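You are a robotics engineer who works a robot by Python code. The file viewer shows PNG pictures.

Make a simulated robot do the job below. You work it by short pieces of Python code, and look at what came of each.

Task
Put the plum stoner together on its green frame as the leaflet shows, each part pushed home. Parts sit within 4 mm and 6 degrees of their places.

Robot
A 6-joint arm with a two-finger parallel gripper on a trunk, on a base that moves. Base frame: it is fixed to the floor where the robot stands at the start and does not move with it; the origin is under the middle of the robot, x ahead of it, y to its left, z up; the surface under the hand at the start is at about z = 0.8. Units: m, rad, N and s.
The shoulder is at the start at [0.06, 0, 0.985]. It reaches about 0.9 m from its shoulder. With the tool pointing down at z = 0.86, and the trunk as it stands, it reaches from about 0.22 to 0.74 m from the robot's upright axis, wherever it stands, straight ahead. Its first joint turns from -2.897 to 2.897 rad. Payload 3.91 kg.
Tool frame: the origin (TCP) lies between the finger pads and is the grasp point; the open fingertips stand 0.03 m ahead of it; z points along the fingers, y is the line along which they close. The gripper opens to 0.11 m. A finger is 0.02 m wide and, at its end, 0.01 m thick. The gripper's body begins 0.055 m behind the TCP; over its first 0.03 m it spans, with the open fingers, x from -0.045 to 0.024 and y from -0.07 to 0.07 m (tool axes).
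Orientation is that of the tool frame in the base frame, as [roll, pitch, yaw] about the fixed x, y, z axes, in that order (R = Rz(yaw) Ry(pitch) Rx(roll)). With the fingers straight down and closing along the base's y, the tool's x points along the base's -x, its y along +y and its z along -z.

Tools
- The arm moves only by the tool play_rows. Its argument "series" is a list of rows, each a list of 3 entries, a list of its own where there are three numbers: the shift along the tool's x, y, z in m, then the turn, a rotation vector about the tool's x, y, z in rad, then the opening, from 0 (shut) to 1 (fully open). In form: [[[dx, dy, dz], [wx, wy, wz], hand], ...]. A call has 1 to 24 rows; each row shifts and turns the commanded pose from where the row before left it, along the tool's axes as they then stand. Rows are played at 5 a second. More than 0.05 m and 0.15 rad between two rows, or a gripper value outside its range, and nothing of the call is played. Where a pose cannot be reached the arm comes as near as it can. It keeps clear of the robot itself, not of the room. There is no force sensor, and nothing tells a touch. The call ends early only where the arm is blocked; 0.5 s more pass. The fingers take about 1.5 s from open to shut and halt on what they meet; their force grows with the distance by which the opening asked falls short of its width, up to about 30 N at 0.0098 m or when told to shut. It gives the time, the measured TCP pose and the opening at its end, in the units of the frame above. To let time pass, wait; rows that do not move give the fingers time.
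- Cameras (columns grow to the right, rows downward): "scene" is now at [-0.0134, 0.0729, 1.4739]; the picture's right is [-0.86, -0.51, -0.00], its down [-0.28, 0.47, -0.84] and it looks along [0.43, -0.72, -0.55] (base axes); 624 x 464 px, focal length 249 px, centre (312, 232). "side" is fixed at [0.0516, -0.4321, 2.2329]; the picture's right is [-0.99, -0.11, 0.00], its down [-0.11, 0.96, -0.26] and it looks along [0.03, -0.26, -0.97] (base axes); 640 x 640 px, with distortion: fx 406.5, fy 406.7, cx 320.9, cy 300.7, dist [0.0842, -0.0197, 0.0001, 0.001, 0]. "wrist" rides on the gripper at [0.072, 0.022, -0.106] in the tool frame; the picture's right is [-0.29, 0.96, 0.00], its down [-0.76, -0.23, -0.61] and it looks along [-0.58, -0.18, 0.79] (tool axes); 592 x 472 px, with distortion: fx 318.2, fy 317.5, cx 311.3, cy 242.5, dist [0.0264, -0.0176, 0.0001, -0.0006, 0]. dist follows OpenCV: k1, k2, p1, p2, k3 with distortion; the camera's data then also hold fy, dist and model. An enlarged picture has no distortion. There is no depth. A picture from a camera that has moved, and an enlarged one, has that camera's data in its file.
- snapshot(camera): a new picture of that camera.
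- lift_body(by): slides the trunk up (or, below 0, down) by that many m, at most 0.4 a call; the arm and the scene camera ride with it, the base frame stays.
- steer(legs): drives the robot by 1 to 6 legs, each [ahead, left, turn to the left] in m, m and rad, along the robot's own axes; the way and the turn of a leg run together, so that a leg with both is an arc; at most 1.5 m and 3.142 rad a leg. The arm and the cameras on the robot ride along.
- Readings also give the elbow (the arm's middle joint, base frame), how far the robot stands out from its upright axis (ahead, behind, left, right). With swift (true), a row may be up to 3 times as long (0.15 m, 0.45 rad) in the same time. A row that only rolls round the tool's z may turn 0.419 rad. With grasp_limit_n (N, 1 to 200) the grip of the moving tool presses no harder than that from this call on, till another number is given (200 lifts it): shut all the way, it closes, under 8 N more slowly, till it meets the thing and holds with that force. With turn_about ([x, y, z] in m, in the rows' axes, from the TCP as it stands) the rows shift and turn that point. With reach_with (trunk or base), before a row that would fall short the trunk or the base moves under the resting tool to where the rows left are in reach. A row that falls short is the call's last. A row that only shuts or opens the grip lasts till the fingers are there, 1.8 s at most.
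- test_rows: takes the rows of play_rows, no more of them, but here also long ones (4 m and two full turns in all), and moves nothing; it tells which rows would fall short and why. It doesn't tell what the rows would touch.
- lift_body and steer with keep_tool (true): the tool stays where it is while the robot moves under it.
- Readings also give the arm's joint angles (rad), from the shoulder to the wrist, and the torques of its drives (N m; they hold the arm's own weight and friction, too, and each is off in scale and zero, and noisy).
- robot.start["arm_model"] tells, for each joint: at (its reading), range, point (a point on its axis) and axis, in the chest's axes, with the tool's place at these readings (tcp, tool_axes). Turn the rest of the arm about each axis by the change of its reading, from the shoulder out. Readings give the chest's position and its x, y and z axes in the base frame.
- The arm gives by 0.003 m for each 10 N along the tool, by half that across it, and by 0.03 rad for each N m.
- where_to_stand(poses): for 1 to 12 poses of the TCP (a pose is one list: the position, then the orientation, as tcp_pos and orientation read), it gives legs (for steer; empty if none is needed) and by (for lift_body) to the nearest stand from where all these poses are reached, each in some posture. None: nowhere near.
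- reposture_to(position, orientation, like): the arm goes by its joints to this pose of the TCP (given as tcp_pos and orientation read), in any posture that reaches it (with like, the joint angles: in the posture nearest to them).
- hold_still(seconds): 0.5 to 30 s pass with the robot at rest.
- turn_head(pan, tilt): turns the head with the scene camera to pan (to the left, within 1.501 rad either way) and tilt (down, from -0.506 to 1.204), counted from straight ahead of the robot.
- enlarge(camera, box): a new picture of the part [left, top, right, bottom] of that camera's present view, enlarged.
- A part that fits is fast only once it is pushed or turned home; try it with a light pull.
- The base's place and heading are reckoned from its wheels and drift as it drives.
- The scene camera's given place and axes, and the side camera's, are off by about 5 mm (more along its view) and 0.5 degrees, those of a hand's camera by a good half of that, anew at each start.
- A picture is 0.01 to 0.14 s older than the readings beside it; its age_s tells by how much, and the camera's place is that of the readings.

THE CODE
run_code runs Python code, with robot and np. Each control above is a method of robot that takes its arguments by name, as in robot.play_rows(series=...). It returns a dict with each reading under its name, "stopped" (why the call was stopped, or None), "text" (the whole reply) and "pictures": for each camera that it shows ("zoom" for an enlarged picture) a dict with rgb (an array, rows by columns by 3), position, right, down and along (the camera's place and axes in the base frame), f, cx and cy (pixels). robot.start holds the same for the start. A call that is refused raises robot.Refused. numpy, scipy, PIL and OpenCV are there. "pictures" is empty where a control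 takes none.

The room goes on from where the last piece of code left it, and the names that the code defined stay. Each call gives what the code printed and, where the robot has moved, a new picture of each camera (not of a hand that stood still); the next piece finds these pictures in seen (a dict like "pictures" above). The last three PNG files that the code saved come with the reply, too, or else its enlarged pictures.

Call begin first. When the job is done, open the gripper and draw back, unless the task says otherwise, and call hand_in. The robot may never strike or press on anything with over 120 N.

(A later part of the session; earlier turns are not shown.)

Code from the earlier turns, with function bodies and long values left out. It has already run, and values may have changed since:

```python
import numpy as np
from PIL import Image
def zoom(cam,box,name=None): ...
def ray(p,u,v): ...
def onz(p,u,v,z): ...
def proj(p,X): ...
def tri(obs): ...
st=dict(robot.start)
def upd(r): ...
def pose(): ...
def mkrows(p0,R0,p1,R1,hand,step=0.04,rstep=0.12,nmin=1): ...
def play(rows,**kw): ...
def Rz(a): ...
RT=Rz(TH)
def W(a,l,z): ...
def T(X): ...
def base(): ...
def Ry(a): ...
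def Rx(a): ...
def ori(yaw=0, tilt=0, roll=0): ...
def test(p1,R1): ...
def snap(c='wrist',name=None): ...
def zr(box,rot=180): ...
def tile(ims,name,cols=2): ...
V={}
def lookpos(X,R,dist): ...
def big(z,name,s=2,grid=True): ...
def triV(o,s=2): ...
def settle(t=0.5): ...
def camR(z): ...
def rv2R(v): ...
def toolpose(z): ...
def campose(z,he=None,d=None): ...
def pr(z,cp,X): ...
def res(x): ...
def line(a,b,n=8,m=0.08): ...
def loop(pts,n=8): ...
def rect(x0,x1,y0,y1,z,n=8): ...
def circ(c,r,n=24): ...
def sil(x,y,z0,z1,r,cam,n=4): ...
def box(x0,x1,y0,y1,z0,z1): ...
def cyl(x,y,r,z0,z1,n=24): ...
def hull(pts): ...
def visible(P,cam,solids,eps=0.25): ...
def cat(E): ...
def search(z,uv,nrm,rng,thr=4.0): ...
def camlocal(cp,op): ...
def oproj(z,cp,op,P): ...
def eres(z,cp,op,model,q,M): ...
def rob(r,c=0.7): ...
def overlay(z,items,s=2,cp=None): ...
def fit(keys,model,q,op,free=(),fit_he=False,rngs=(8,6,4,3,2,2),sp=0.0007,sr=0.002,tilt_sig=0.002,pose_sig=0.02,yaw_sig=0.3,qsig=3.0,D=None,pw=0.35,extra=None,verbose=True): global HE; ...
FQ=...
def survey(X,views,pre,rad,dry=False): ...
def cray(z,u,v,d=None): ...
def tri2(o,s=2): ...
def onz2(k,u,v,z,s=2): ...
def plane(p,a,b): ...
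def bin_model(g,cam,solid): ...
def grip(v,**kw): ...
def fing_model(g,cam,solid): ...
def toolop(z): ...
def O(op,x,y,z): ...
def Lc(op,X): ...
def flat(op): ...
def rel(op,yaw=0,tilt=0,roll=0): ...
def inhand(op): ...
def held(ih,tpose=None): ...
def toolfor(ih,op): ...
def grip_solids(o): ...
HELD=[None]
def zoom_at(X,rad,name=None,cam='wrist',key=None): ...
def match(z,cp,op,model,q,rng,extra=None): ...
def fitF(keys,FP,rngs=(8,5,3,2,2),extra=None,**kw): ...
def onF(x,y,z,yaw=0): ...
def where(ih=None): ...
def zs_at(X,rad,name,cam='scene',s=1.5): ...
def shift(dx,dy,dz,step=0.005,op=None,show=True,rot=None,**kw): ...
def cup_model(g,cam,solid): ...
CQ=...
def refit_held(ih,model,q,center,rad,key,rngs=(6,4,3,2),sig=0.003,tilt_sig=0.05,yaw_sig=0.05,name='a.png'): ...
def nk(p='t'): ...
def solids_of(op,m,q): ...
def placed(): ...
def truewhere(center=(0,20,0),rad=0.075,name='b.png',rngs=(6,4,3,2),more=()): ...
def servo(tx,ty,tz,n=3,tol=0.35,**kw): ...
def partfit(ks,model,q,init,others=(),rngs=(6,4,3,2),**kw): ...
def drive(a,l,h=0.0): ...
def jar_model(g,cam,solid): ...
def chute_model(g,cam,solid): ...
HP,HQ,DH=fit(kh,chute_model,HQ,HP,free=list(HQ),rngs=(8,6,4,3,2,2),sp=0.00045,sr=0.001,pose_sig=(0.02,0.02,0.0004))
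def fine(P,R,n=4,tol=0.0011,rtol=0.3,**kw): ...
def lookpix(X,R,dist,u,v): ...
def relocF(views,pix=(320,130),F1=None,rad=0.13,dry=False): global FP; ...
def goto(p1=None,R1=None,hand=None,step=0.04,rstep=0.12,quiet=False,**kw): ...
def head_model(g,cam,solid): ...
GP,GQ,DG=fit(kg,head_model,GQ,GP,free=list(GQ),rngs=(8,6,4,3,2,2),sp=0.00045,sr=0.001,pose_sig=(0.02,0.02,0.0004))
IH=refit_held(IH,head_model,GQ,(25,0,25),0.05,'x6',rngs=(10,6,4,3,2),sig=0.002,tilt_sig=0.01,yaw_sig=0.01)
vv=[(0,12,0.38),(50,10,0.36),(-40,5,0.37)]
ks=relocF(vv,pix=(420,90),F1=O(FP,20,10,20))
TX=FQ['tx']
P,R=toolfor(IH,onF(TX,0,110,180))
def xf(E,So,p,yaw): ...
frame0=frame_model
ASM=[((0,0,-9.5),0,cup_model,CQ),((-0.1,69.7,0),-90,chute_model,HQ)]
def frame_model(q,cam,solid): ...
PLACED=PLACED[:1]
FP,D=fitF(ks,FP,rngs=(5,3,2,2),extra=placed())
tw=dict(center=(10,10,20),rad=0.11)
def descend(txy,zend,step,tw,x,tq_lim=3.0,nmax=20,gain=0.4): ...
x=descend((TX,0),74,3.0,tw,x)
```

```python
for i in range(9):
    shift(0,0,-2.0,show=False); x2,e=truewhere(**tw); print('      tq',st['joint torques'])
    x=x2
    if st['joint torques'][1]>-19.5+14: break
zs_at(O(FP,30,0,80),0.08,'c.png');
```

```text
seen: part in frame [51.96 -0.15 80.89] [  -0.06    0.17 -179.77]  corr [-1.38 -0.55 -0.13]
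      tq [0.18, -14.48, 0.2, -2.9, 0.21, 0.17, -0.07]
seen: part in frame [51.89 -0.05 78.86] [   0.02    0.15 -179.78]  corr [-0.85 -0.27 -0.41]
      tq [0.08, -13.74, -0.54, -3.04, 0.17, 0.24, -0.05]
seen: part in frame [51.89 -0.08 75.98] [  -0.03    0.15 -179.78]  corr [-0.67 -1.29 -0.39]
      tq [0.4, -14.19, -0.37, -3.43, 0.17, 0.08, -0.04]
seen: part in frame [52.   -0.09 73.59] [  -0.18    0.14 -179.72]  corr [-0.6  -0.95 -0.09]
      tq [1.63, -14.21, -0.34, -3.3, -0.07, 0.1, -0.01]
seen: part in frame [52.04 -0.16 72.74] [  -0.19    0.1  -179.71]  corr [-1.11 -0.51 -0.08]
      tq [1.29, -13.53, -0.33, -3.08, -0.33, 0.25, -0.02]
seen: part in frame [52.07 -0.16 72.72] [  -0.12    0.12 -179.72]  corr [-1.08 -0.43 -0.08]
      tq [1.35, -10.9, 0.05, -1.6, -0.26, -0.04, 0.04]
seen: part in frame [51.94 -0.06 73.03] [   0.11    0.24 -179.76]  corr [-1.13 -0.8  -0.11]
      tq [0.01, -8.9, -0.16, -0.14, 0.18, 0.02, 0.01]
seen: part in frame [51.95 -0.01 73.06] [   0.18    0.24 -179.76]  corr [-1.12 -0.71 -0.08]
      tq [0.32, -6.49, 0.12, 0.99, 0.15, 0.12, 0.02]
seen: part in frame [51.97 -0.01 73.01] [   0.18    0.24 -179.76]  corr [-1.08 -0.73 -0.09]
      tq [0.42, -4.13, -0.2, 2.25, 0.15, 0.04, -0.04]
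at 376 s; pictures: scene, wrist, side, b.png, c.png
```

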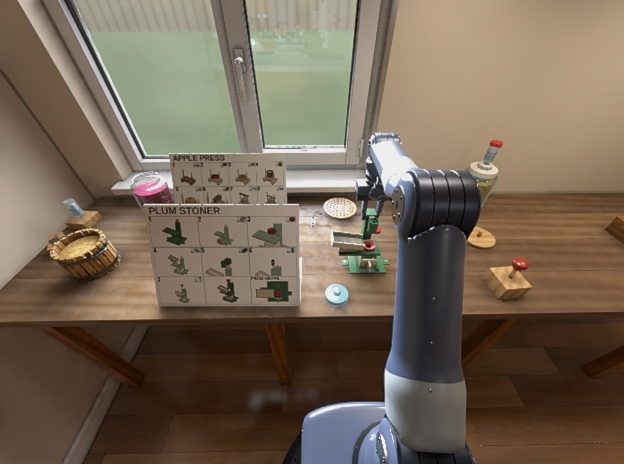

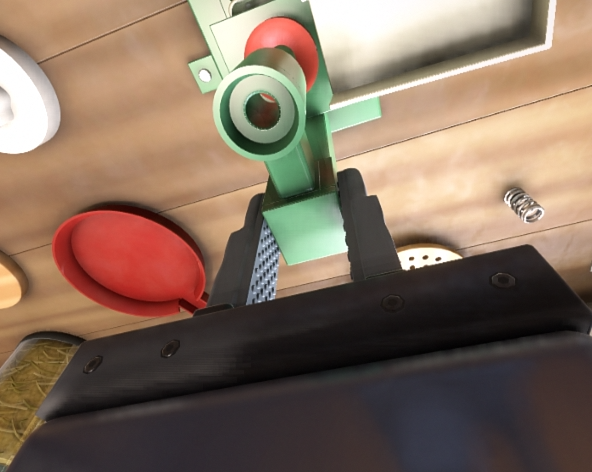

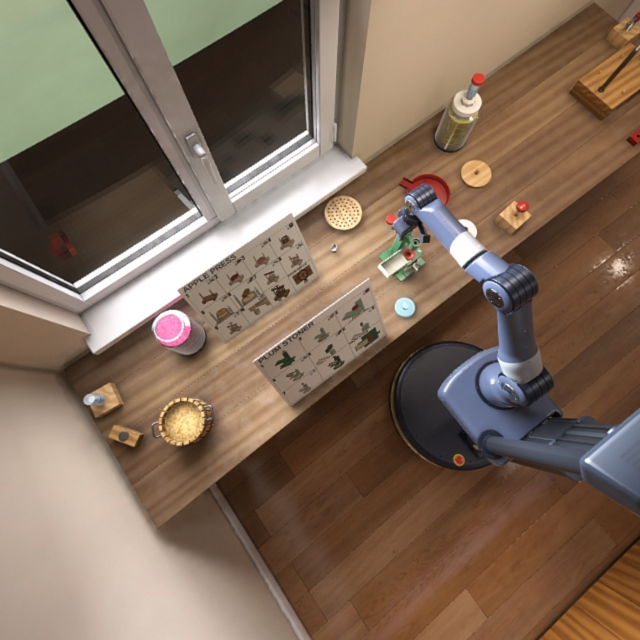

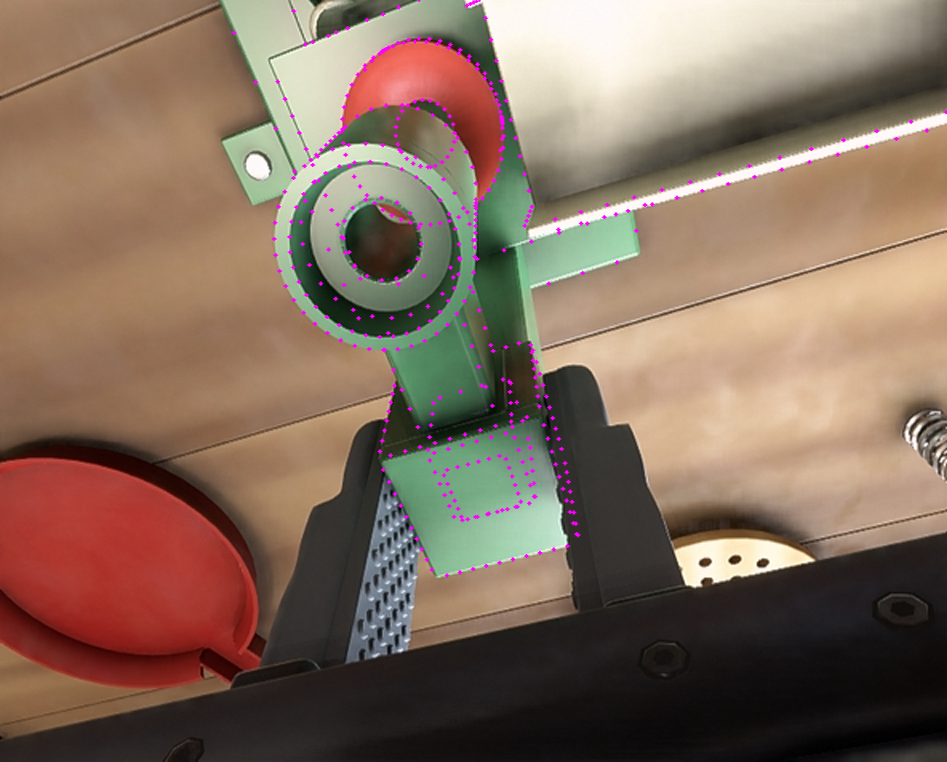

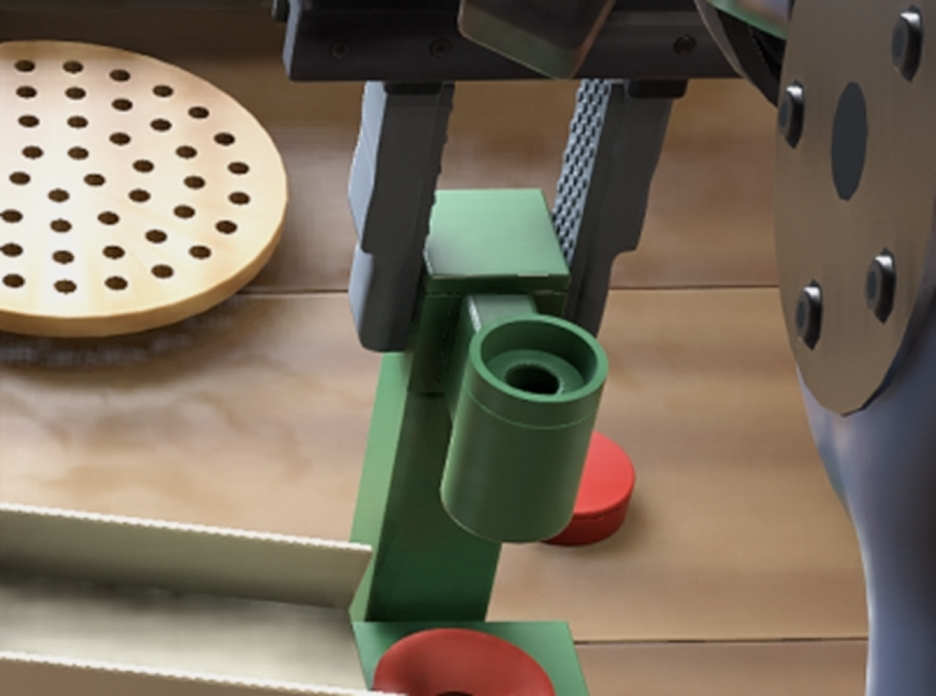

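```python
shift(0,0,11,show=False); x,e=truewhere(**tw); print(st['joint torques'])
for i in range(4):
    shift(0,0,1.5,show=False); x,e=truewhere(**tw); print(st['joint torques'])
    if x[2]>74.2 or st['joint torques'][1]<-24: break
```

```text
seen: part in frame [51.98 -0.05 72.93] [   0.12    0.06 -179.75]  corr [-1.   -0.77 -0.17]
[1.37, -18.85, -0.5, -5.01, -0.25, 0.03, 0.01]
seen: part in frame [52.   -0.08 72.81] [   0.13    0.06 -179.75]  corr [-1.02 -0.84 -0.29]
[1.4, -19.21, -0.73, -5.72, -0.26, 0.03, -0.11]
seen: part in frame [52.04 -0.12 72.51] [   0.13    0.07 -179.75]  corr [-0.87 -0.37 -0.02]
[-0.25, -21.45, -0.46, -7.0, 0.0, 0.2, 0.08]
seen: part in frame [52.03 -0.15 72.61] [   0.12    0.06 -179.75]  corr [-0.86 -0.42  0.05]
[1.97, -22.69, -0.2, -8.92, -0.25, 0.08, -0.09]
seen: part in frame [52.06 -0.13 72.54] [   0.12   -0.03 -179.75]  corr [-0.85 -0.39 -0.03]
[0.71, -26.56, -0.02, -10.96, -0.1, 0.15, 0.03]
at 378 s; pictures: scene, wrist, side, b.png
```

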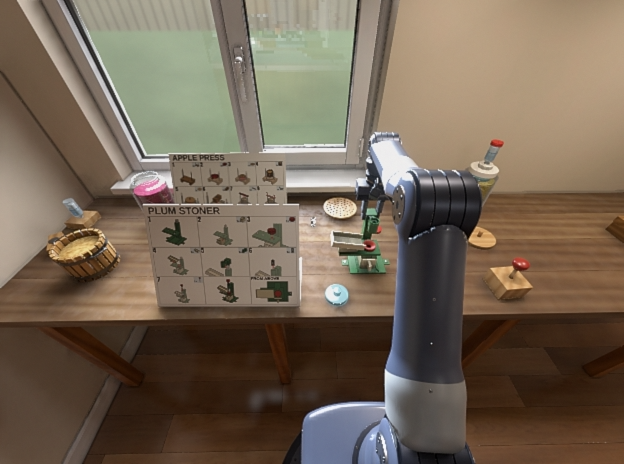

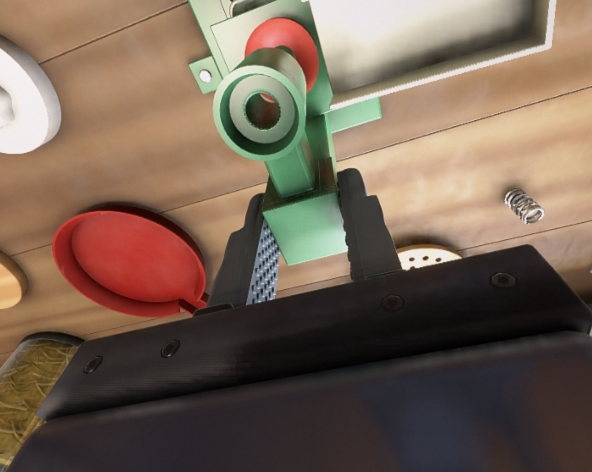

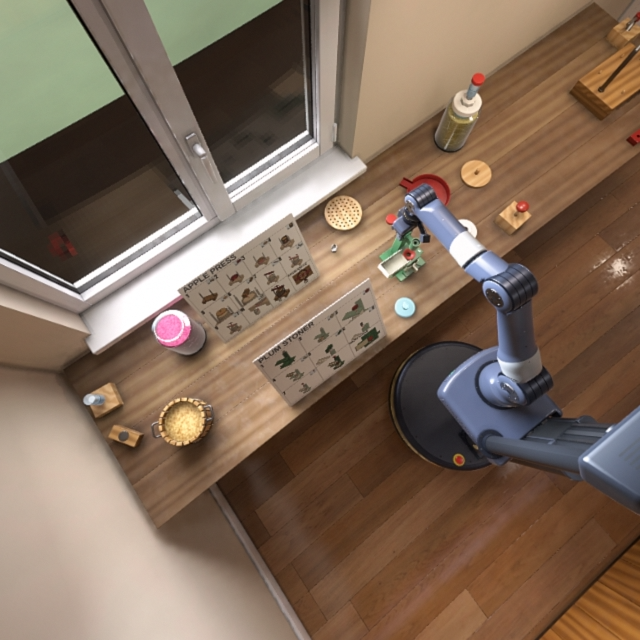

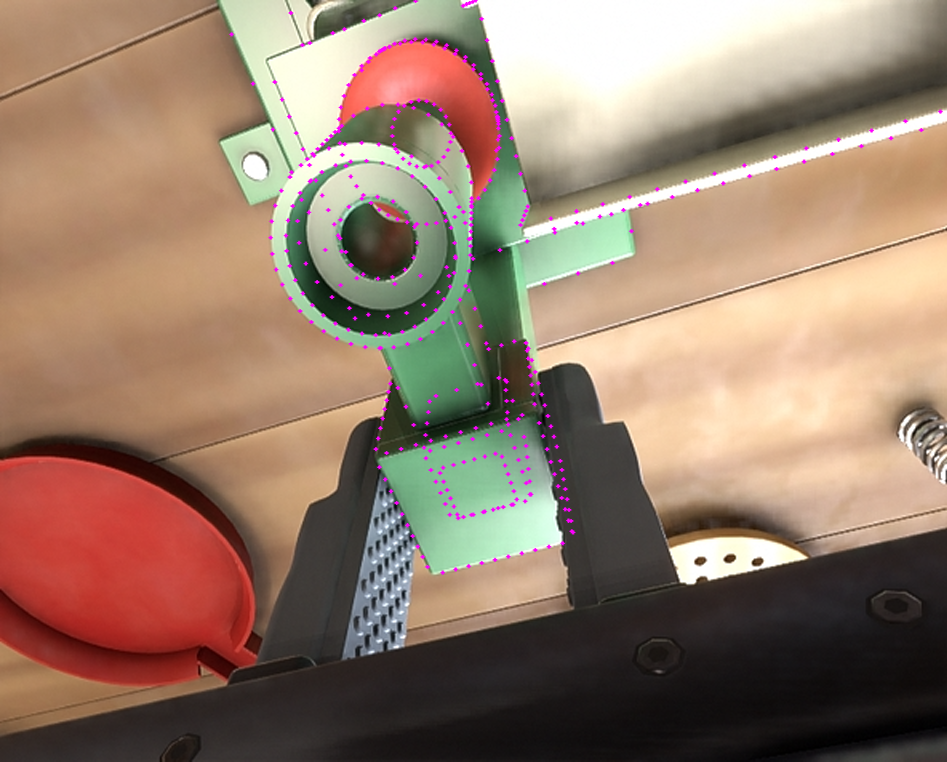

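```python
shift(0,0,-5,show=False); print(st['joint torques'])
grip(0.5); HELD[0]=None
ASM.append(((52.0,0,73.0),180,head_model,GQ))
p,R=pose(); goto(p+[0,0,0.08],R,step=0.015); grip(1.0)
goto(W(0.56,-0.83,1.13),ori(0,0))
drive(0.10,-0.83)
S0_=W(0.78,-0.665,0.82)
vs=[(10,15,0,0.36),(70,20,0,0.30),(40,30,0,0.40),(100,25,0,0.28)]
survey(S0_,vs,'y',0.04,dry=True)
w=seen['wrist']; print(T(onz(w,514,197,0.8)))
```

```text
[-0.1, -17.91, 0.01, -6.53, 0.22, -0.22, -0.05]
opening 0.0549
at [ 0.6382 -0.8279  1.067 ] err [-0.7  2.   1.2] rot [0. 0. 0.] open 0.0549
opening 0.1101
at [ 0.5608 -0.8312  1.1291] err [ 0.8 -1.2 -0.9] rot [-0.21 -0.29  0.14] open 0.1101
base [ 0.0985 -0.8303  0.011 ] tcp [ 0.6627 -0.8535  1.1292]
0 [ 0.6841 -0.6794  1.0384] [ 0.5848 -0.6746  1.1221]
1 [ 0.7545 -0.7398  0.9817] [ 0.6983 -0.8299  1.0567]
2 [ 0.6391 -0.7765  1.0327] [ 0.5366 -0.8338  1.0885]
3 [ 0.7967 -0.7425  0.9596] [ 0.7941 -0.8547  1.0252]
[ 0.7815 -0.6514  0.8   ]
at 385 s; pictures: scene, wrist, side
```

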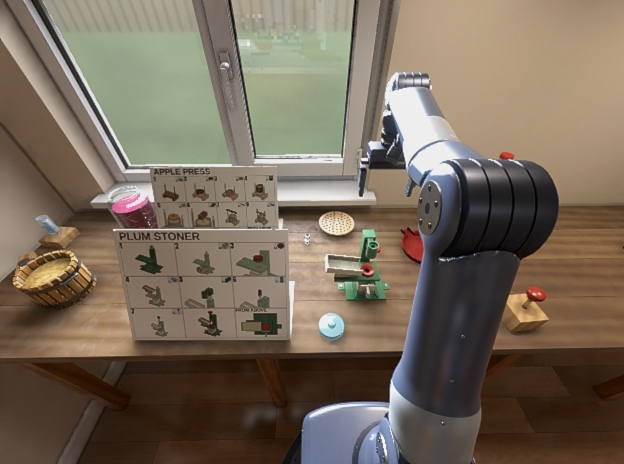

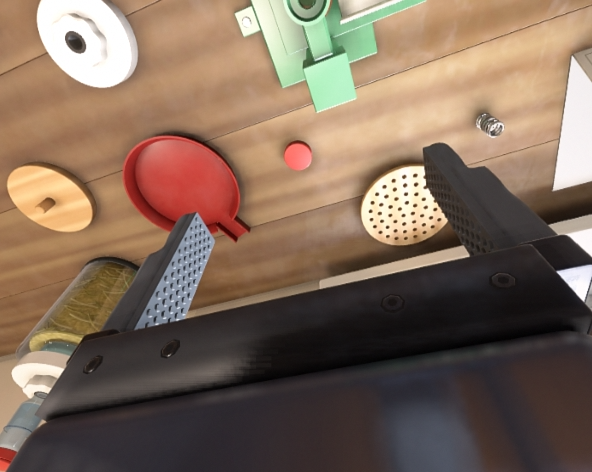

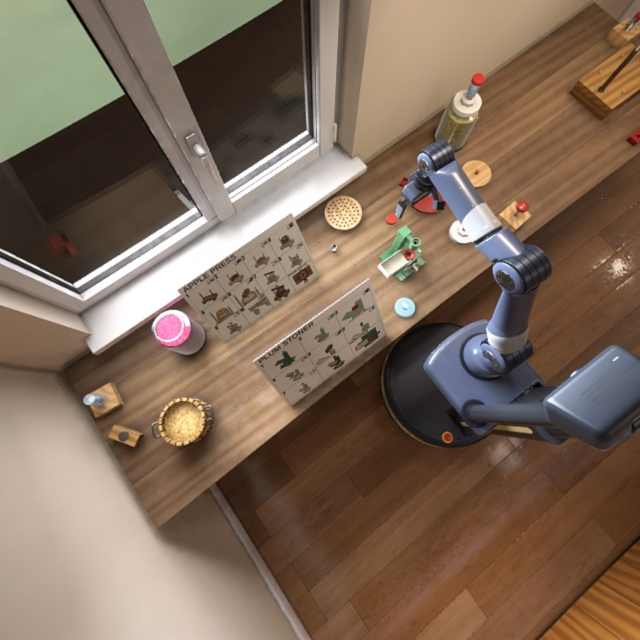

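```python
ks=relocF([(0,20,0.36),(60,15,0.36),(110,5,0.36)],pix=(320,120),F1=O(FP,15,10,40),rad=0.12)
S0_=W(0.765,-0.66,0.82)
vs=[(25,15,0,0.38),(75,22,0,0.32),(110,15,0,0.28)]
survey(S0_,vs,'y',0.04,dry=True)
goto(W(0.66,-0.78,1.12),ori(50,10))
ky=survey(S0_,vs,'y',0.04)
tile([Image.fromarray(V[k]['rgb']) for k in ky],'b.png',3)
```

```text
n 1469 med|r| 0.40 inl 0.79 pos [ 0.5872 -0.8317  0.8778] +- [0.3081 0.3036 0.2767] rpy [-0.0392  0.0183  1.461 ] +- [0.0399 0.0404 0.0669]
0 [ 0.6658 -0.702   1.0551] [ 0.5686 -0.7231  1.1389]
1 [ 0.74   -0.7541  0.9942] [ 0.6912 -0.8512  1.0655]
2 [ 0.7862 -0.7096  0.9712] [ 0.7987 -0.8082  1.055 ]
at [ 0.658  -0.7797  1.1187] err [-2.   0.3 -1.3] rot [ 0.04 -0.08 -0.12] open 0.1101
at [ 0.6673 -0.7001  1.0564] err [1.5 1.9 1.3] rot [0.14 0.18 0.06] open 0.1101
at [ 0.7413 -0.7549  0.9923] err [ 1.3 -0.8 -1.9] rot [ 0.09 -0.11 -0.11] open 0.1101
at [ 0.7841 -0.7079  0.9724] err [-2.1  1.7  1.2] rot [-0.02  0.09 -0.11] open 0.1101
at 403 s; pictures: scene, wrist, side, a.png, b.png
```

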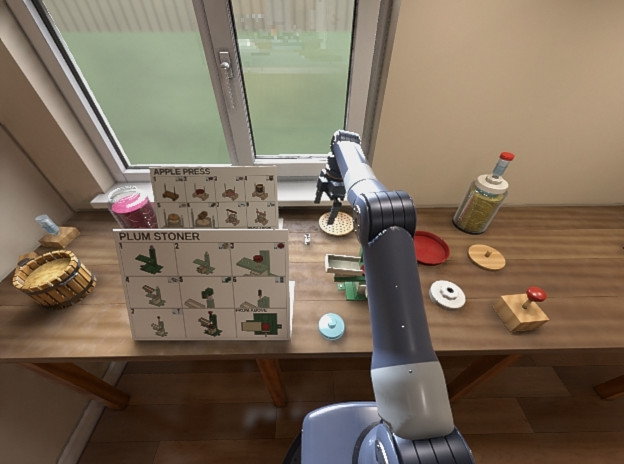

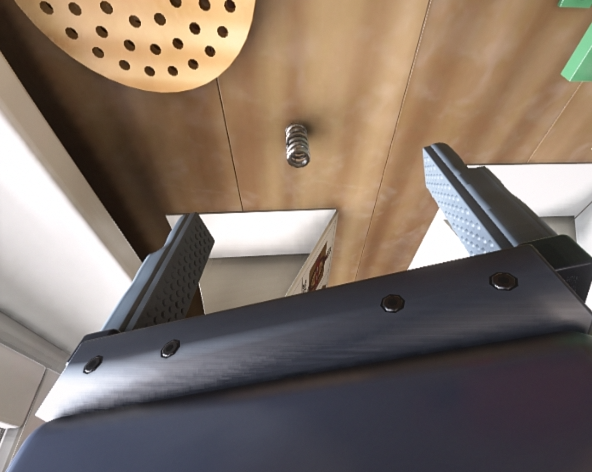

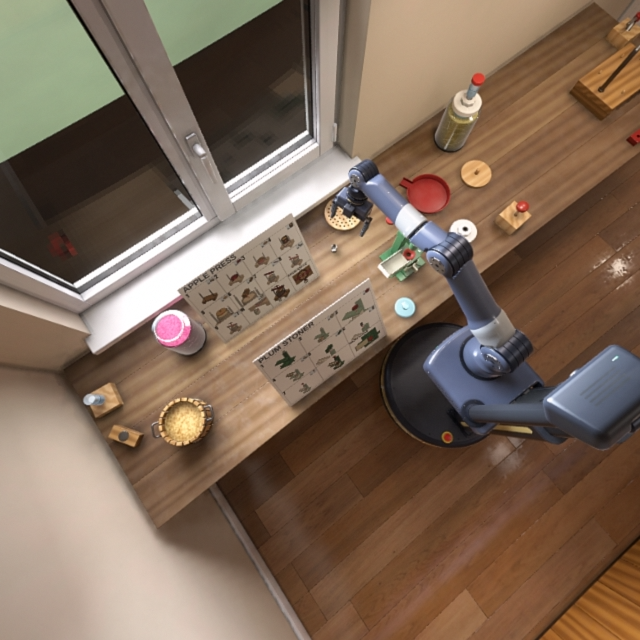

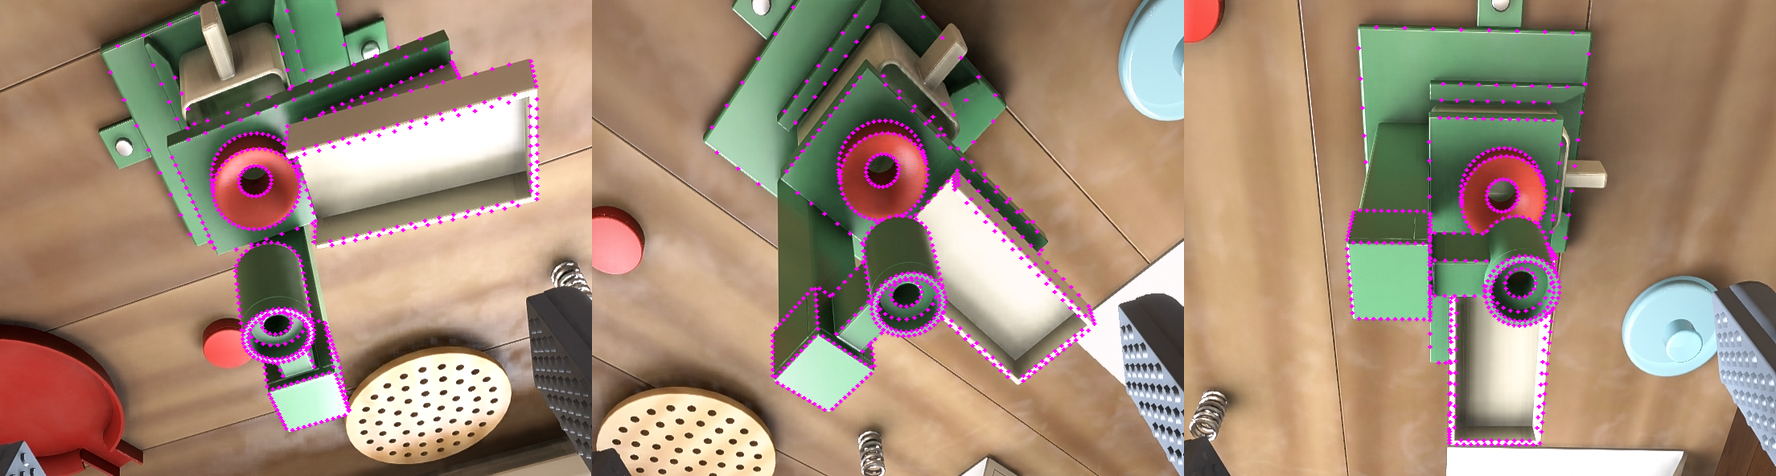

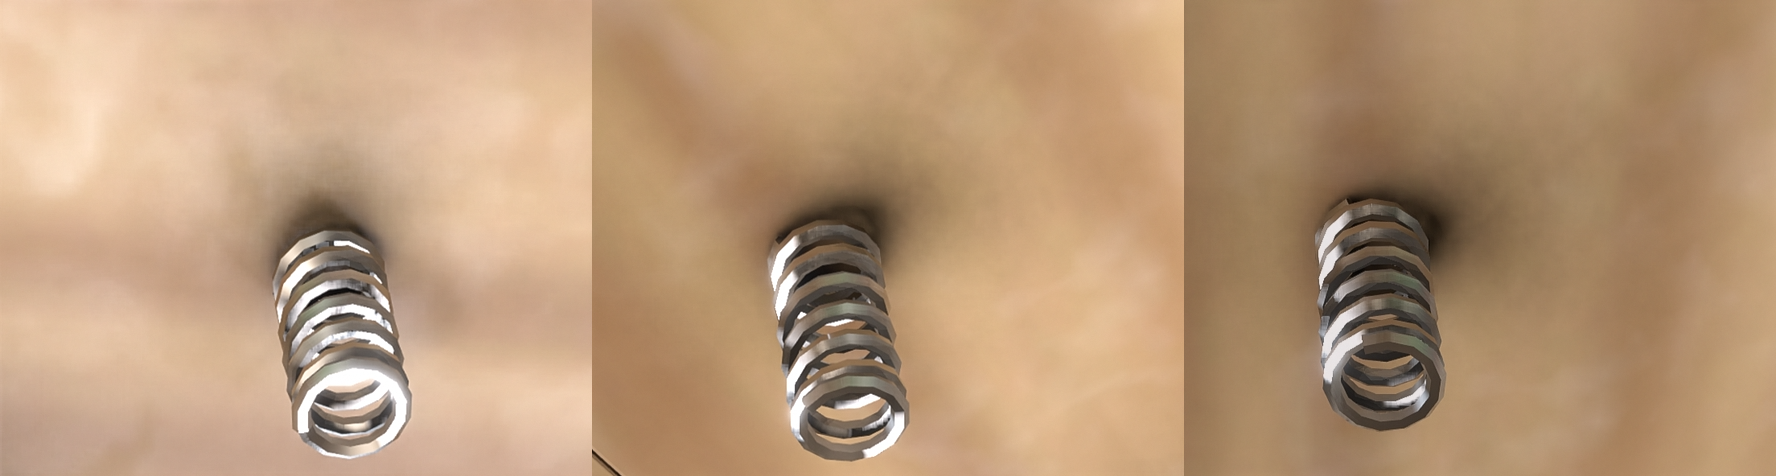

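```python
X,e=tri2({'y0':(352,411),'y1':(257,417),'y2':(200,381)},1); print(T(X),e)
SQ=dict(r=9.6,ri=6.9,h=(X[2]-0.8005)*1000,zb=2.0)
def spring_model(g,cam,solid):
    E=[circ((0,0,g['h']),g['r'],32),circ((0,0,g['h']),g['ri'],24),circ((0,0,g['zb']),g['r'],32)]+sil(0,0,0,g['h'],g['r'],cam,12)
    return E,([cyl(0,0,g['r'],g['zb'],g['h']-0.3,32)] if solid else [])
SP=(np.r_[X[:2],0.8005],RT.copy())
SP,SQ,DS=fit(ky,spring_model,SQ,SP,free=list(SQ),rngs=(6,4,3),sp=0.00045,sr=0.001,pose_sig=(0.02,0.02,0.0001),yaw_sig=1e-4)
tile([overlay(V[k],[(SP,spring_model,SQ)],s=1,cp=campose(V[k],None,DS[k])) for k in ky],'a.png',3)
w=seen['wrist']; print('apple leaflet corners',T(onz(w,337,209,0.8)),T(onz(w,166,215,0.8)))
```

```text
[ 0.7797 -0.649   0.8401] [0.2598 0.5625 0.4148]
n 276 med|r| 0.92 inl 0.44 pos [ 0.7796 -0.6488  0.8005] +- [0.5317 0.3397 0.0999] rpy [0.0151 0.0204 0.    ] +- [0.103  0.1092 0.0057]
{'r': (np.float64(9.61), np.float64(0.05)), 'ri': (np.float64(6.98), np.float64(0.11)), 'h': (np.float64(39.43), np.float64(0.7)), 'zb': (np.float64(3.59), np.float64(0.82))}
apple leaflet corners [ 0.7318 -0.5468  0.8   ] [ 0.9237 -0.5403  0.8   ]
at 403 s; pictures: a.png
```

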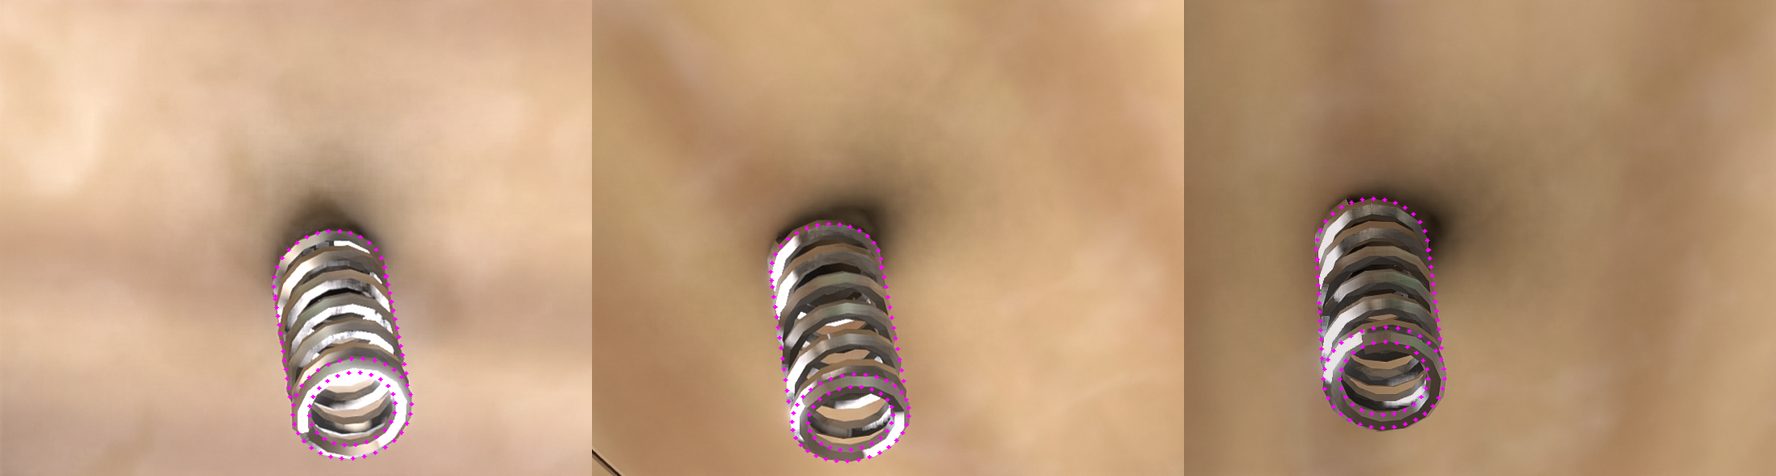

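```python
SP=flat(SP)
Rg=rel(SP,90,0); tip=O(SP,0,0,16); Pg=tip-Rg[:,2]*0.03
goto(Pg+[0,0,0.10],Rg,hand=0.36); goto(Pg+[0,0,0.045],Rg,step=0.02); fine(Pg+[0,0,0.04],Rg)
z=zoom_at(O(SP,0,0,22),0.035,key='y3')
SP,_,DS=fit(ky+['y3'],spring_model,SQ,SP,rngs=(6,4,3),sp=0.00045,sr=0.001,pose_sig=(0.02,0.02,0.0001),yaw_sig=1e-4); SP=flat(SP); print(DS['y3']*1000)
tip=O(SP,0,0,16); Pg=tip-Rg[:,2]*0.03
goto(Pg,Rg,step=0.01); fine(Pg,Rg)
z=zoom_at(O(SP,0,0,22),0.035,key='y4'); overlay(z,[(SP,spring_model,SQ)],s=1.5).save('a.png')
o,_,D=fit(['y4'],spring_model,SQ,SP,rngs=(10,6,4),sp=1e-6,sr=1e-6,pose_sig=(0.003,0.003,0.0005),yaw_sig=1e-4)
tp,tR=toolop(z); print('spring axis at tip height in tool',tR.T@(O(o,0,0,16)-tp)*1000)
```

```text
at [ 0.7802 -0.6494  0.9462] err [ 0.6 -0.5 -0.3] rot [-0.06 -0.32  0.05] open 0.0403
at [ 0.7789 -0.6495  0.8907] err [-0.7 -0.6 -0.8] rot [-0.11  0.26  0.16] open 0.0403
fine [ 0.7803 -0.6482  0.8873] err [0.7 0.6 0.8] [ 0.17  0.09 -0.24]
n 368 med|r| 0.89 inl 0.44 pos [ 0.7797 -0.6488  0.8005] +- [0.2868 0.2627 0.0983] rpy [0.0232 0.0078 0.    ] +- [0.0982 0.1021 0.0057]
[-0.0238  0.1493  0.1139  0.0552  0.0491 -0.0005]
at [ 0.7783 -0.6511  0.8465] err [-1.4 -2.3  0. ] rot [ 0.11 -0.15  0.16] open 0.0403
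fine [ 0.7796 -0.6486  0.8464] err [-0.1  0.2 -0.1] [0.06 0.03 0.1 ]
n 96 med|r| 1.08 inl 0.44 pos [ 0.7793 -0.6489  0.8005] +- [0.2632 0.1637 0.4313] rpy [0.0055 0.0086 0.    ] +- [0.1105 0.1114 0.0057]
spring axis at tip height in tool [ 0.4956 -0.0789 29.9371]
at 414 s; pictures: scene, wrist, side, a.png
```

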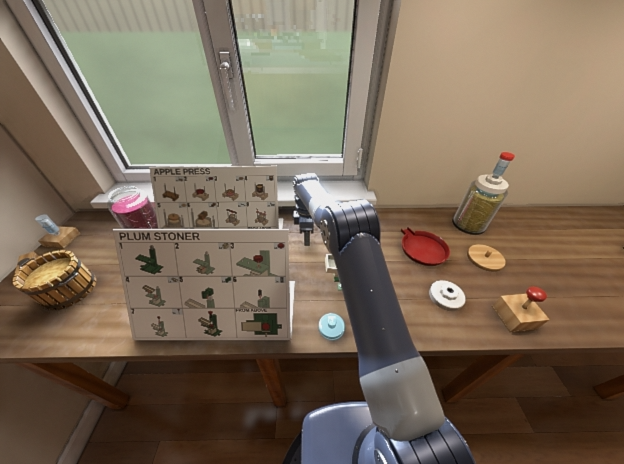

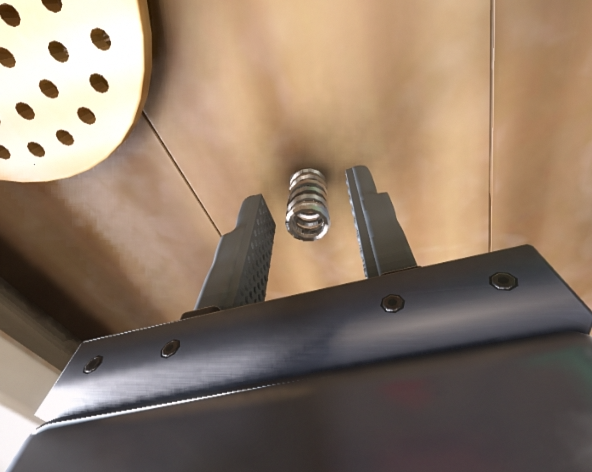

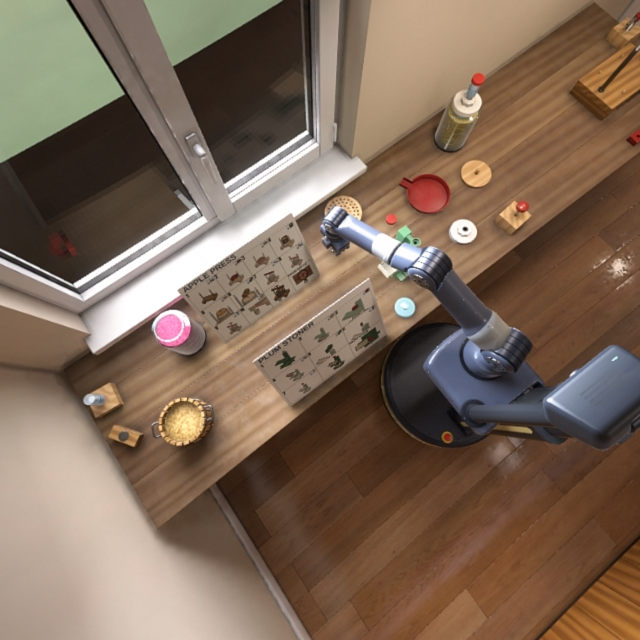

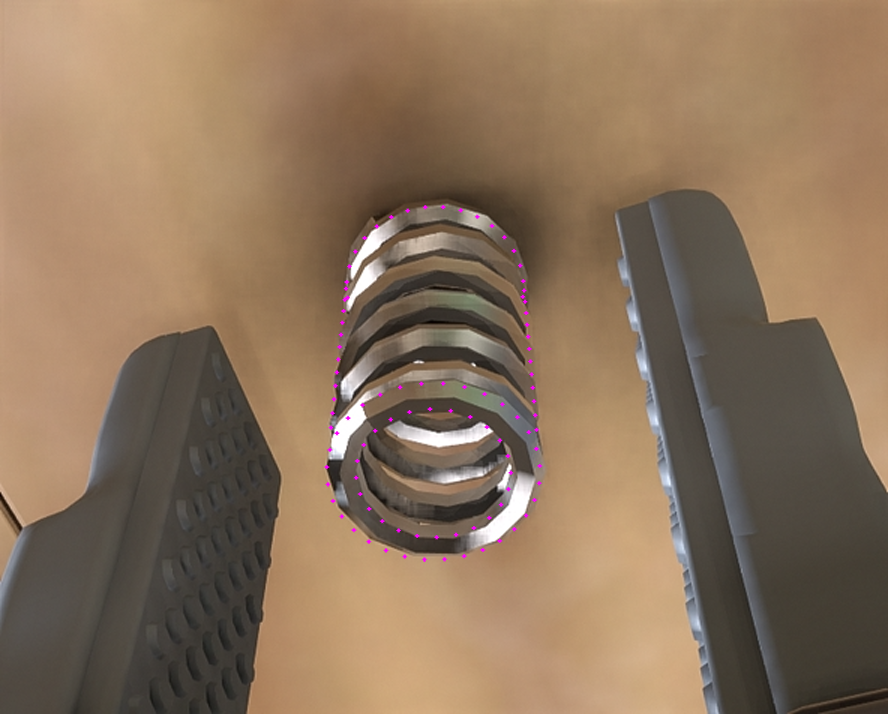

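```python
grip(0.24); grip(0.0,grasp_limit_n=14); settle(1.0); print(st['opening'])
IH=(np.array([0.0004,0,0.046]),inhand(SP)[1]); HELD[0]=(IH,spring_model,SQ)
z=zoom_at(O(SP,0,0,22),0.035,key='y5'); a=overlay(z,[(held(IH,toolop(z)),spring_model,SQ)],s=1.3)
p,R=pose(); goto(p+[0,0,0.05],R,step=0.015); settle()
z=zoom_at(O(held(IH),0,0,22),0.035,key='y6'); b=overlay(z,[(held(IH,toolop(z)),spring_model,SQ)],s=1.3)
tile([a,b],'a.png')
```

```text
opening 0.0259
opening 0.0182
0.0182
at [ 0.7804 -0.6484  0.8969] err [0.4 0.7 0.8] rot [0. 0. 0.] open 0.0182
at 419 s; pictures: scene, wrist, side, a.png
```

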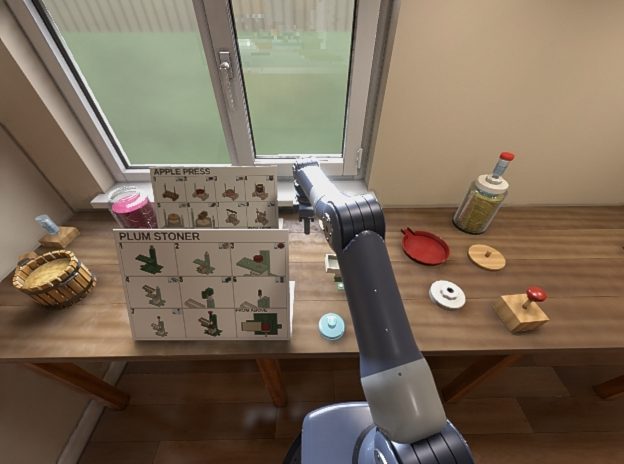

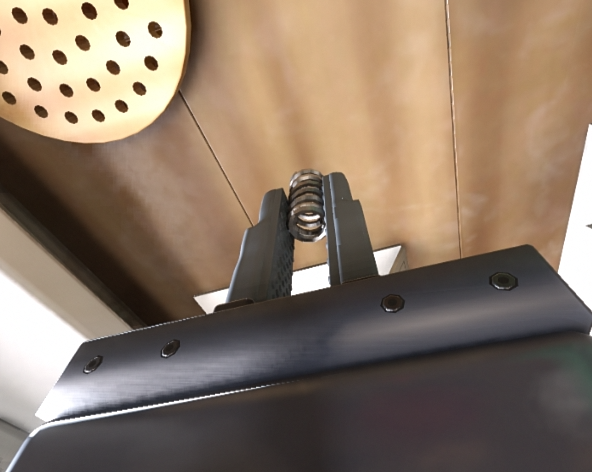

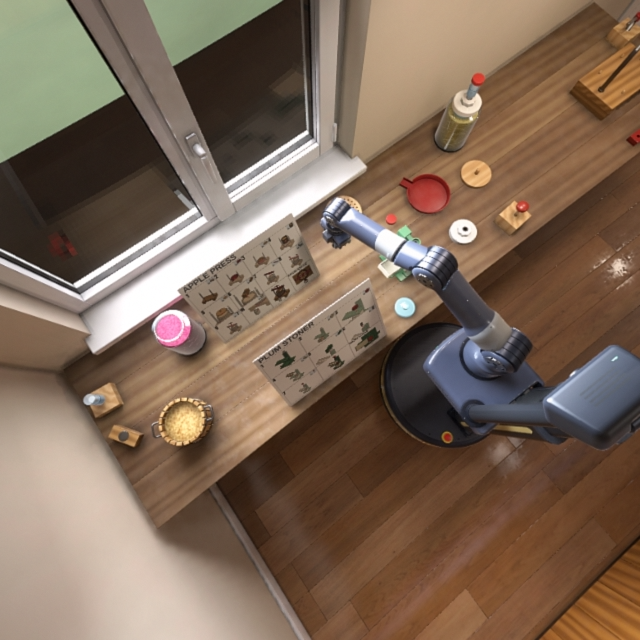

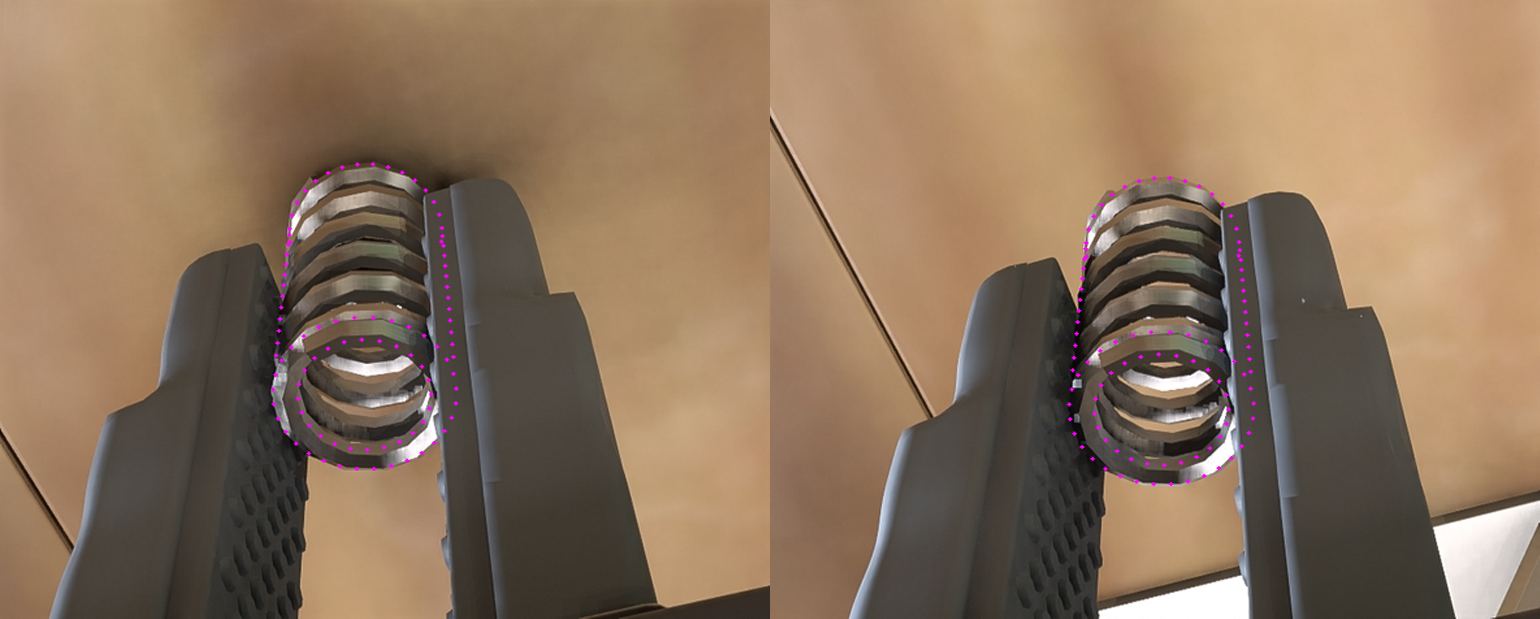

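```python
p,R=pose(); goto(W(0.76,-0.67,1.0),R); goto(W(0.70,-0.75,1.11),ori(60,0))
P,R=toolfor(IH,onF(0,0,160,-90)); goto(P,R)
P,R=toolfor(IH,onF(0,0,124,-90)); goto(P,R,step=0.015); fine(P,R); where()
tw=dict(center=(10,5,95),rad=0.06)
x,e=truewhere(**tw)
zs_at(O(FP,10,0,115),0.06,'c.png');
```

```text
at [ 0.758  -0.6705  0.9984] err [-2.  -0.5 -1.6] rot [ 0.11  0.   -0.  ] open 0.0182
at [ 0.6974 -0.7483  1.112 ] err [-2.6  1.7  2. ] rot [-0.12  0.03  0.19] open 0.0182
at [ 0.5895 -0.8321  1.0832] err [ 2.1 -0.4 -0.6] rot [-0.17  0.11 -0.4 ] open 0.0182
at [ 0.589  -0.8329  1.0479] err [ 1.7 -1.3  0.1] rot [ 0.01 -0.17  0.24] open 0.0182
fine [ 0.5884 -0.8317  1.048 ] err [ 1.  -0.1  0.2] [-0.05 -0.12 -0.34]
part in frame [  1.11  -0.14 124.23] [  0.11  -0.06 -90.34]
seen: part in frame [  0.36   0.19 124.26] [  0.15  -0.01 -90.24]  corr [-0.46  0.55 -0.14]
at 429 s; pictures: scene, wrist, side, b.png, c.png
```

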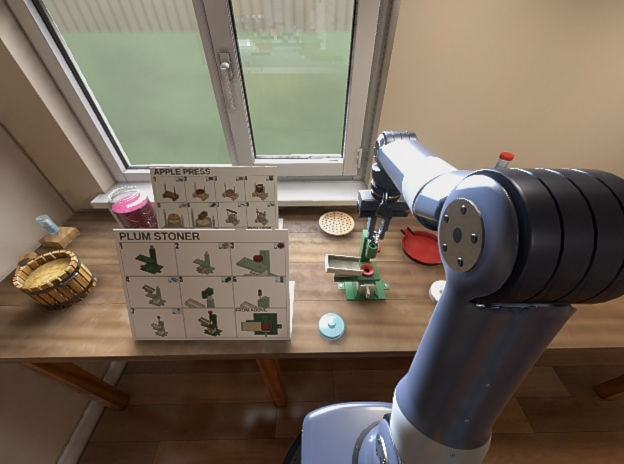

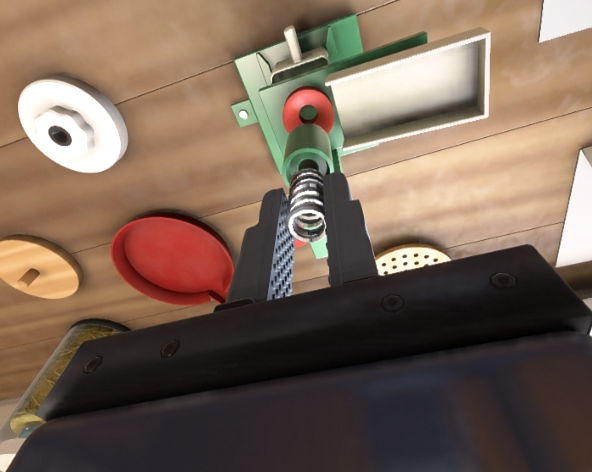

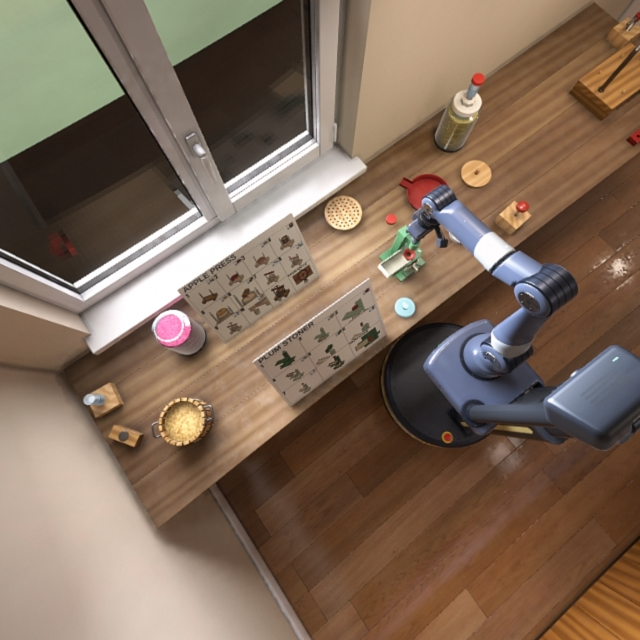

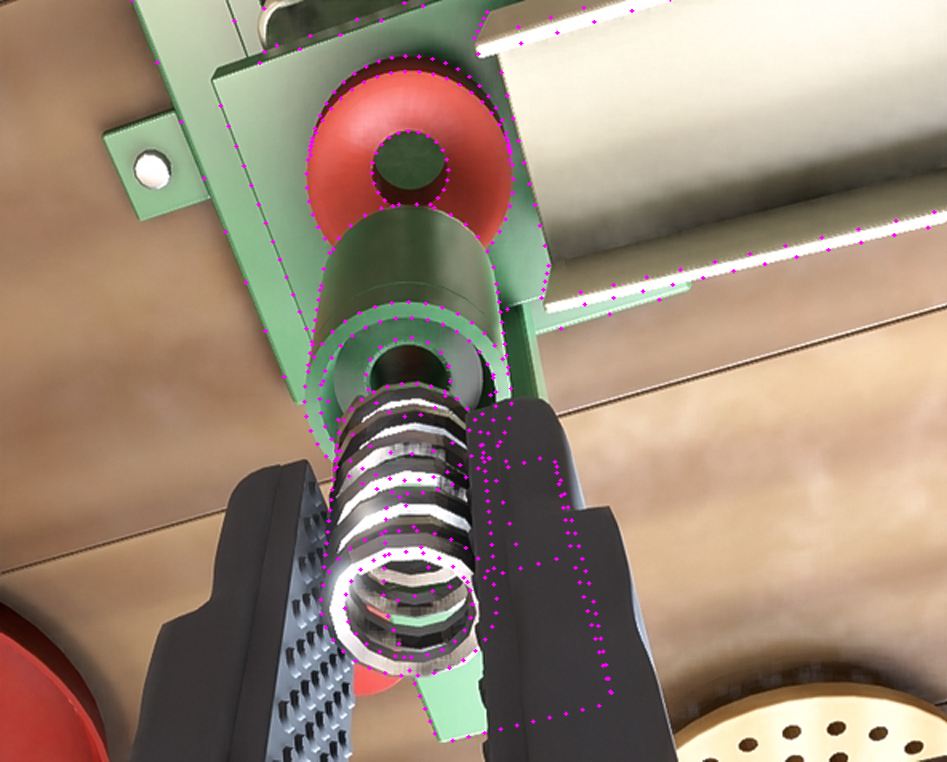

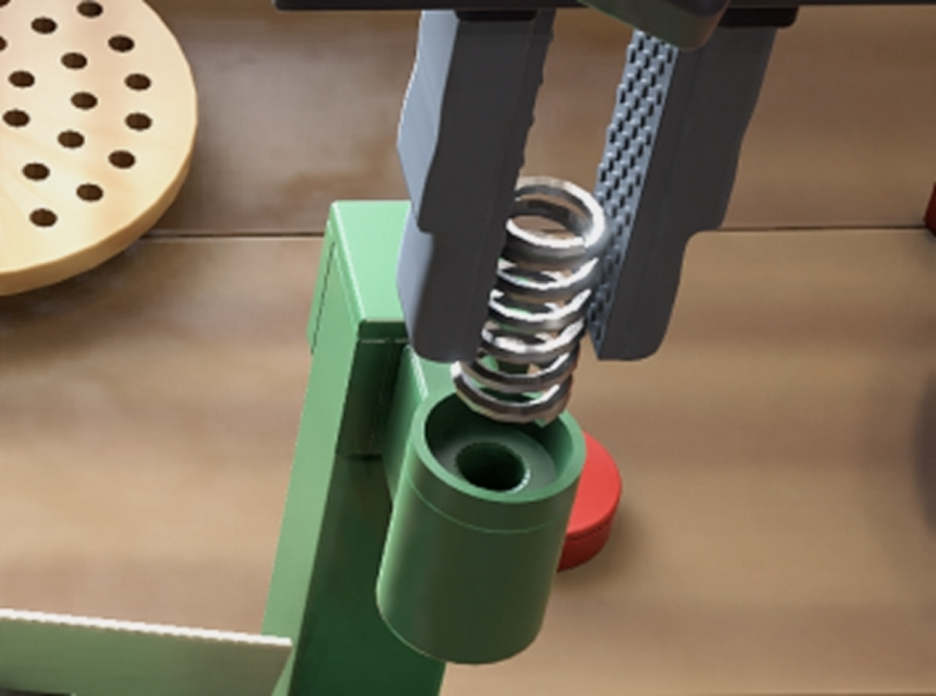

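```python
x=descend((0,0),105.5,3.0,tw,x,tq_lim=2.0)
zs_at(O(FP,10,0,115),0.06,'c.png');
```

```text
tq0 -12.17
seen: part in frame [  0.41  -0.12 120.9 ] [  0.13   0.05 -90.26]  corr [ 0.18 -0.41 -0.29]
      tq [0.12, -11.57, -0.23, -6.52, -0.06, -0.01, -0.03]
seen: part in frame [  0.81   0.02 118.21] [  0.18   0.04 -90.24]  corr [-0.75 -0.16  0.23]
      tq [1.2, -11.91, -0.15, -6.56, 0.06, 0.16, -0.07]
seen: part in frame [  0.55   0.33 115.68] [  0.18   0.04 -90.26]  corr [-0.93 -0.11  0.01]
      tq [0.6, -12.23, 0.02, -5.78, -0.07, -0.02, -0.02]
seen: part in frame [ -0.6    0.18 113.02] [  0.16   0.04 -90.22]  corr [ 0.32 -1.28 -0.15]
      tq [0.49, -12.74, -0.29, -6.31, -0.1, -0.11, 0.09]
seen: part in frame [ -0.64   0.07 110.22] [  0.13   0.03 -90.22]  corr [-0.74 -0.19 -0.8 ]
      tq [0.68, -12.89, 0.01, -6.36, -0.13, -0.07, 0.01]
seen: part in frame [  0.21  -0.44 107.17] [  0.13  -0.   -90.18]  corr [ 0.15 -0.37  0.2 ]
      tq [1.14, -12.42, -0.74, -5.98, -0.14, 0.03, 0.03]
seen: part in frame [ -0.16  -0.2  106.65] [  0.13  -0.01 -90.19]  corr [-0.18 -0.36  0.55]
      tq [0.84, -12.43, -0.14, -5.95, -0.07, -0.1, 0.07]
seen: part in frame [ -0.12  -0.29 106.18] [  0.14  -0.01 -90.18]  corr [-0.3  -0.29  0.35]
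      tq [0.31, -9.86, -0.56, -5.62, 0.08, -0.35, 0.04]
resistance
at 433 s; pictures: scene, wrist, side, b.png, c.png
```

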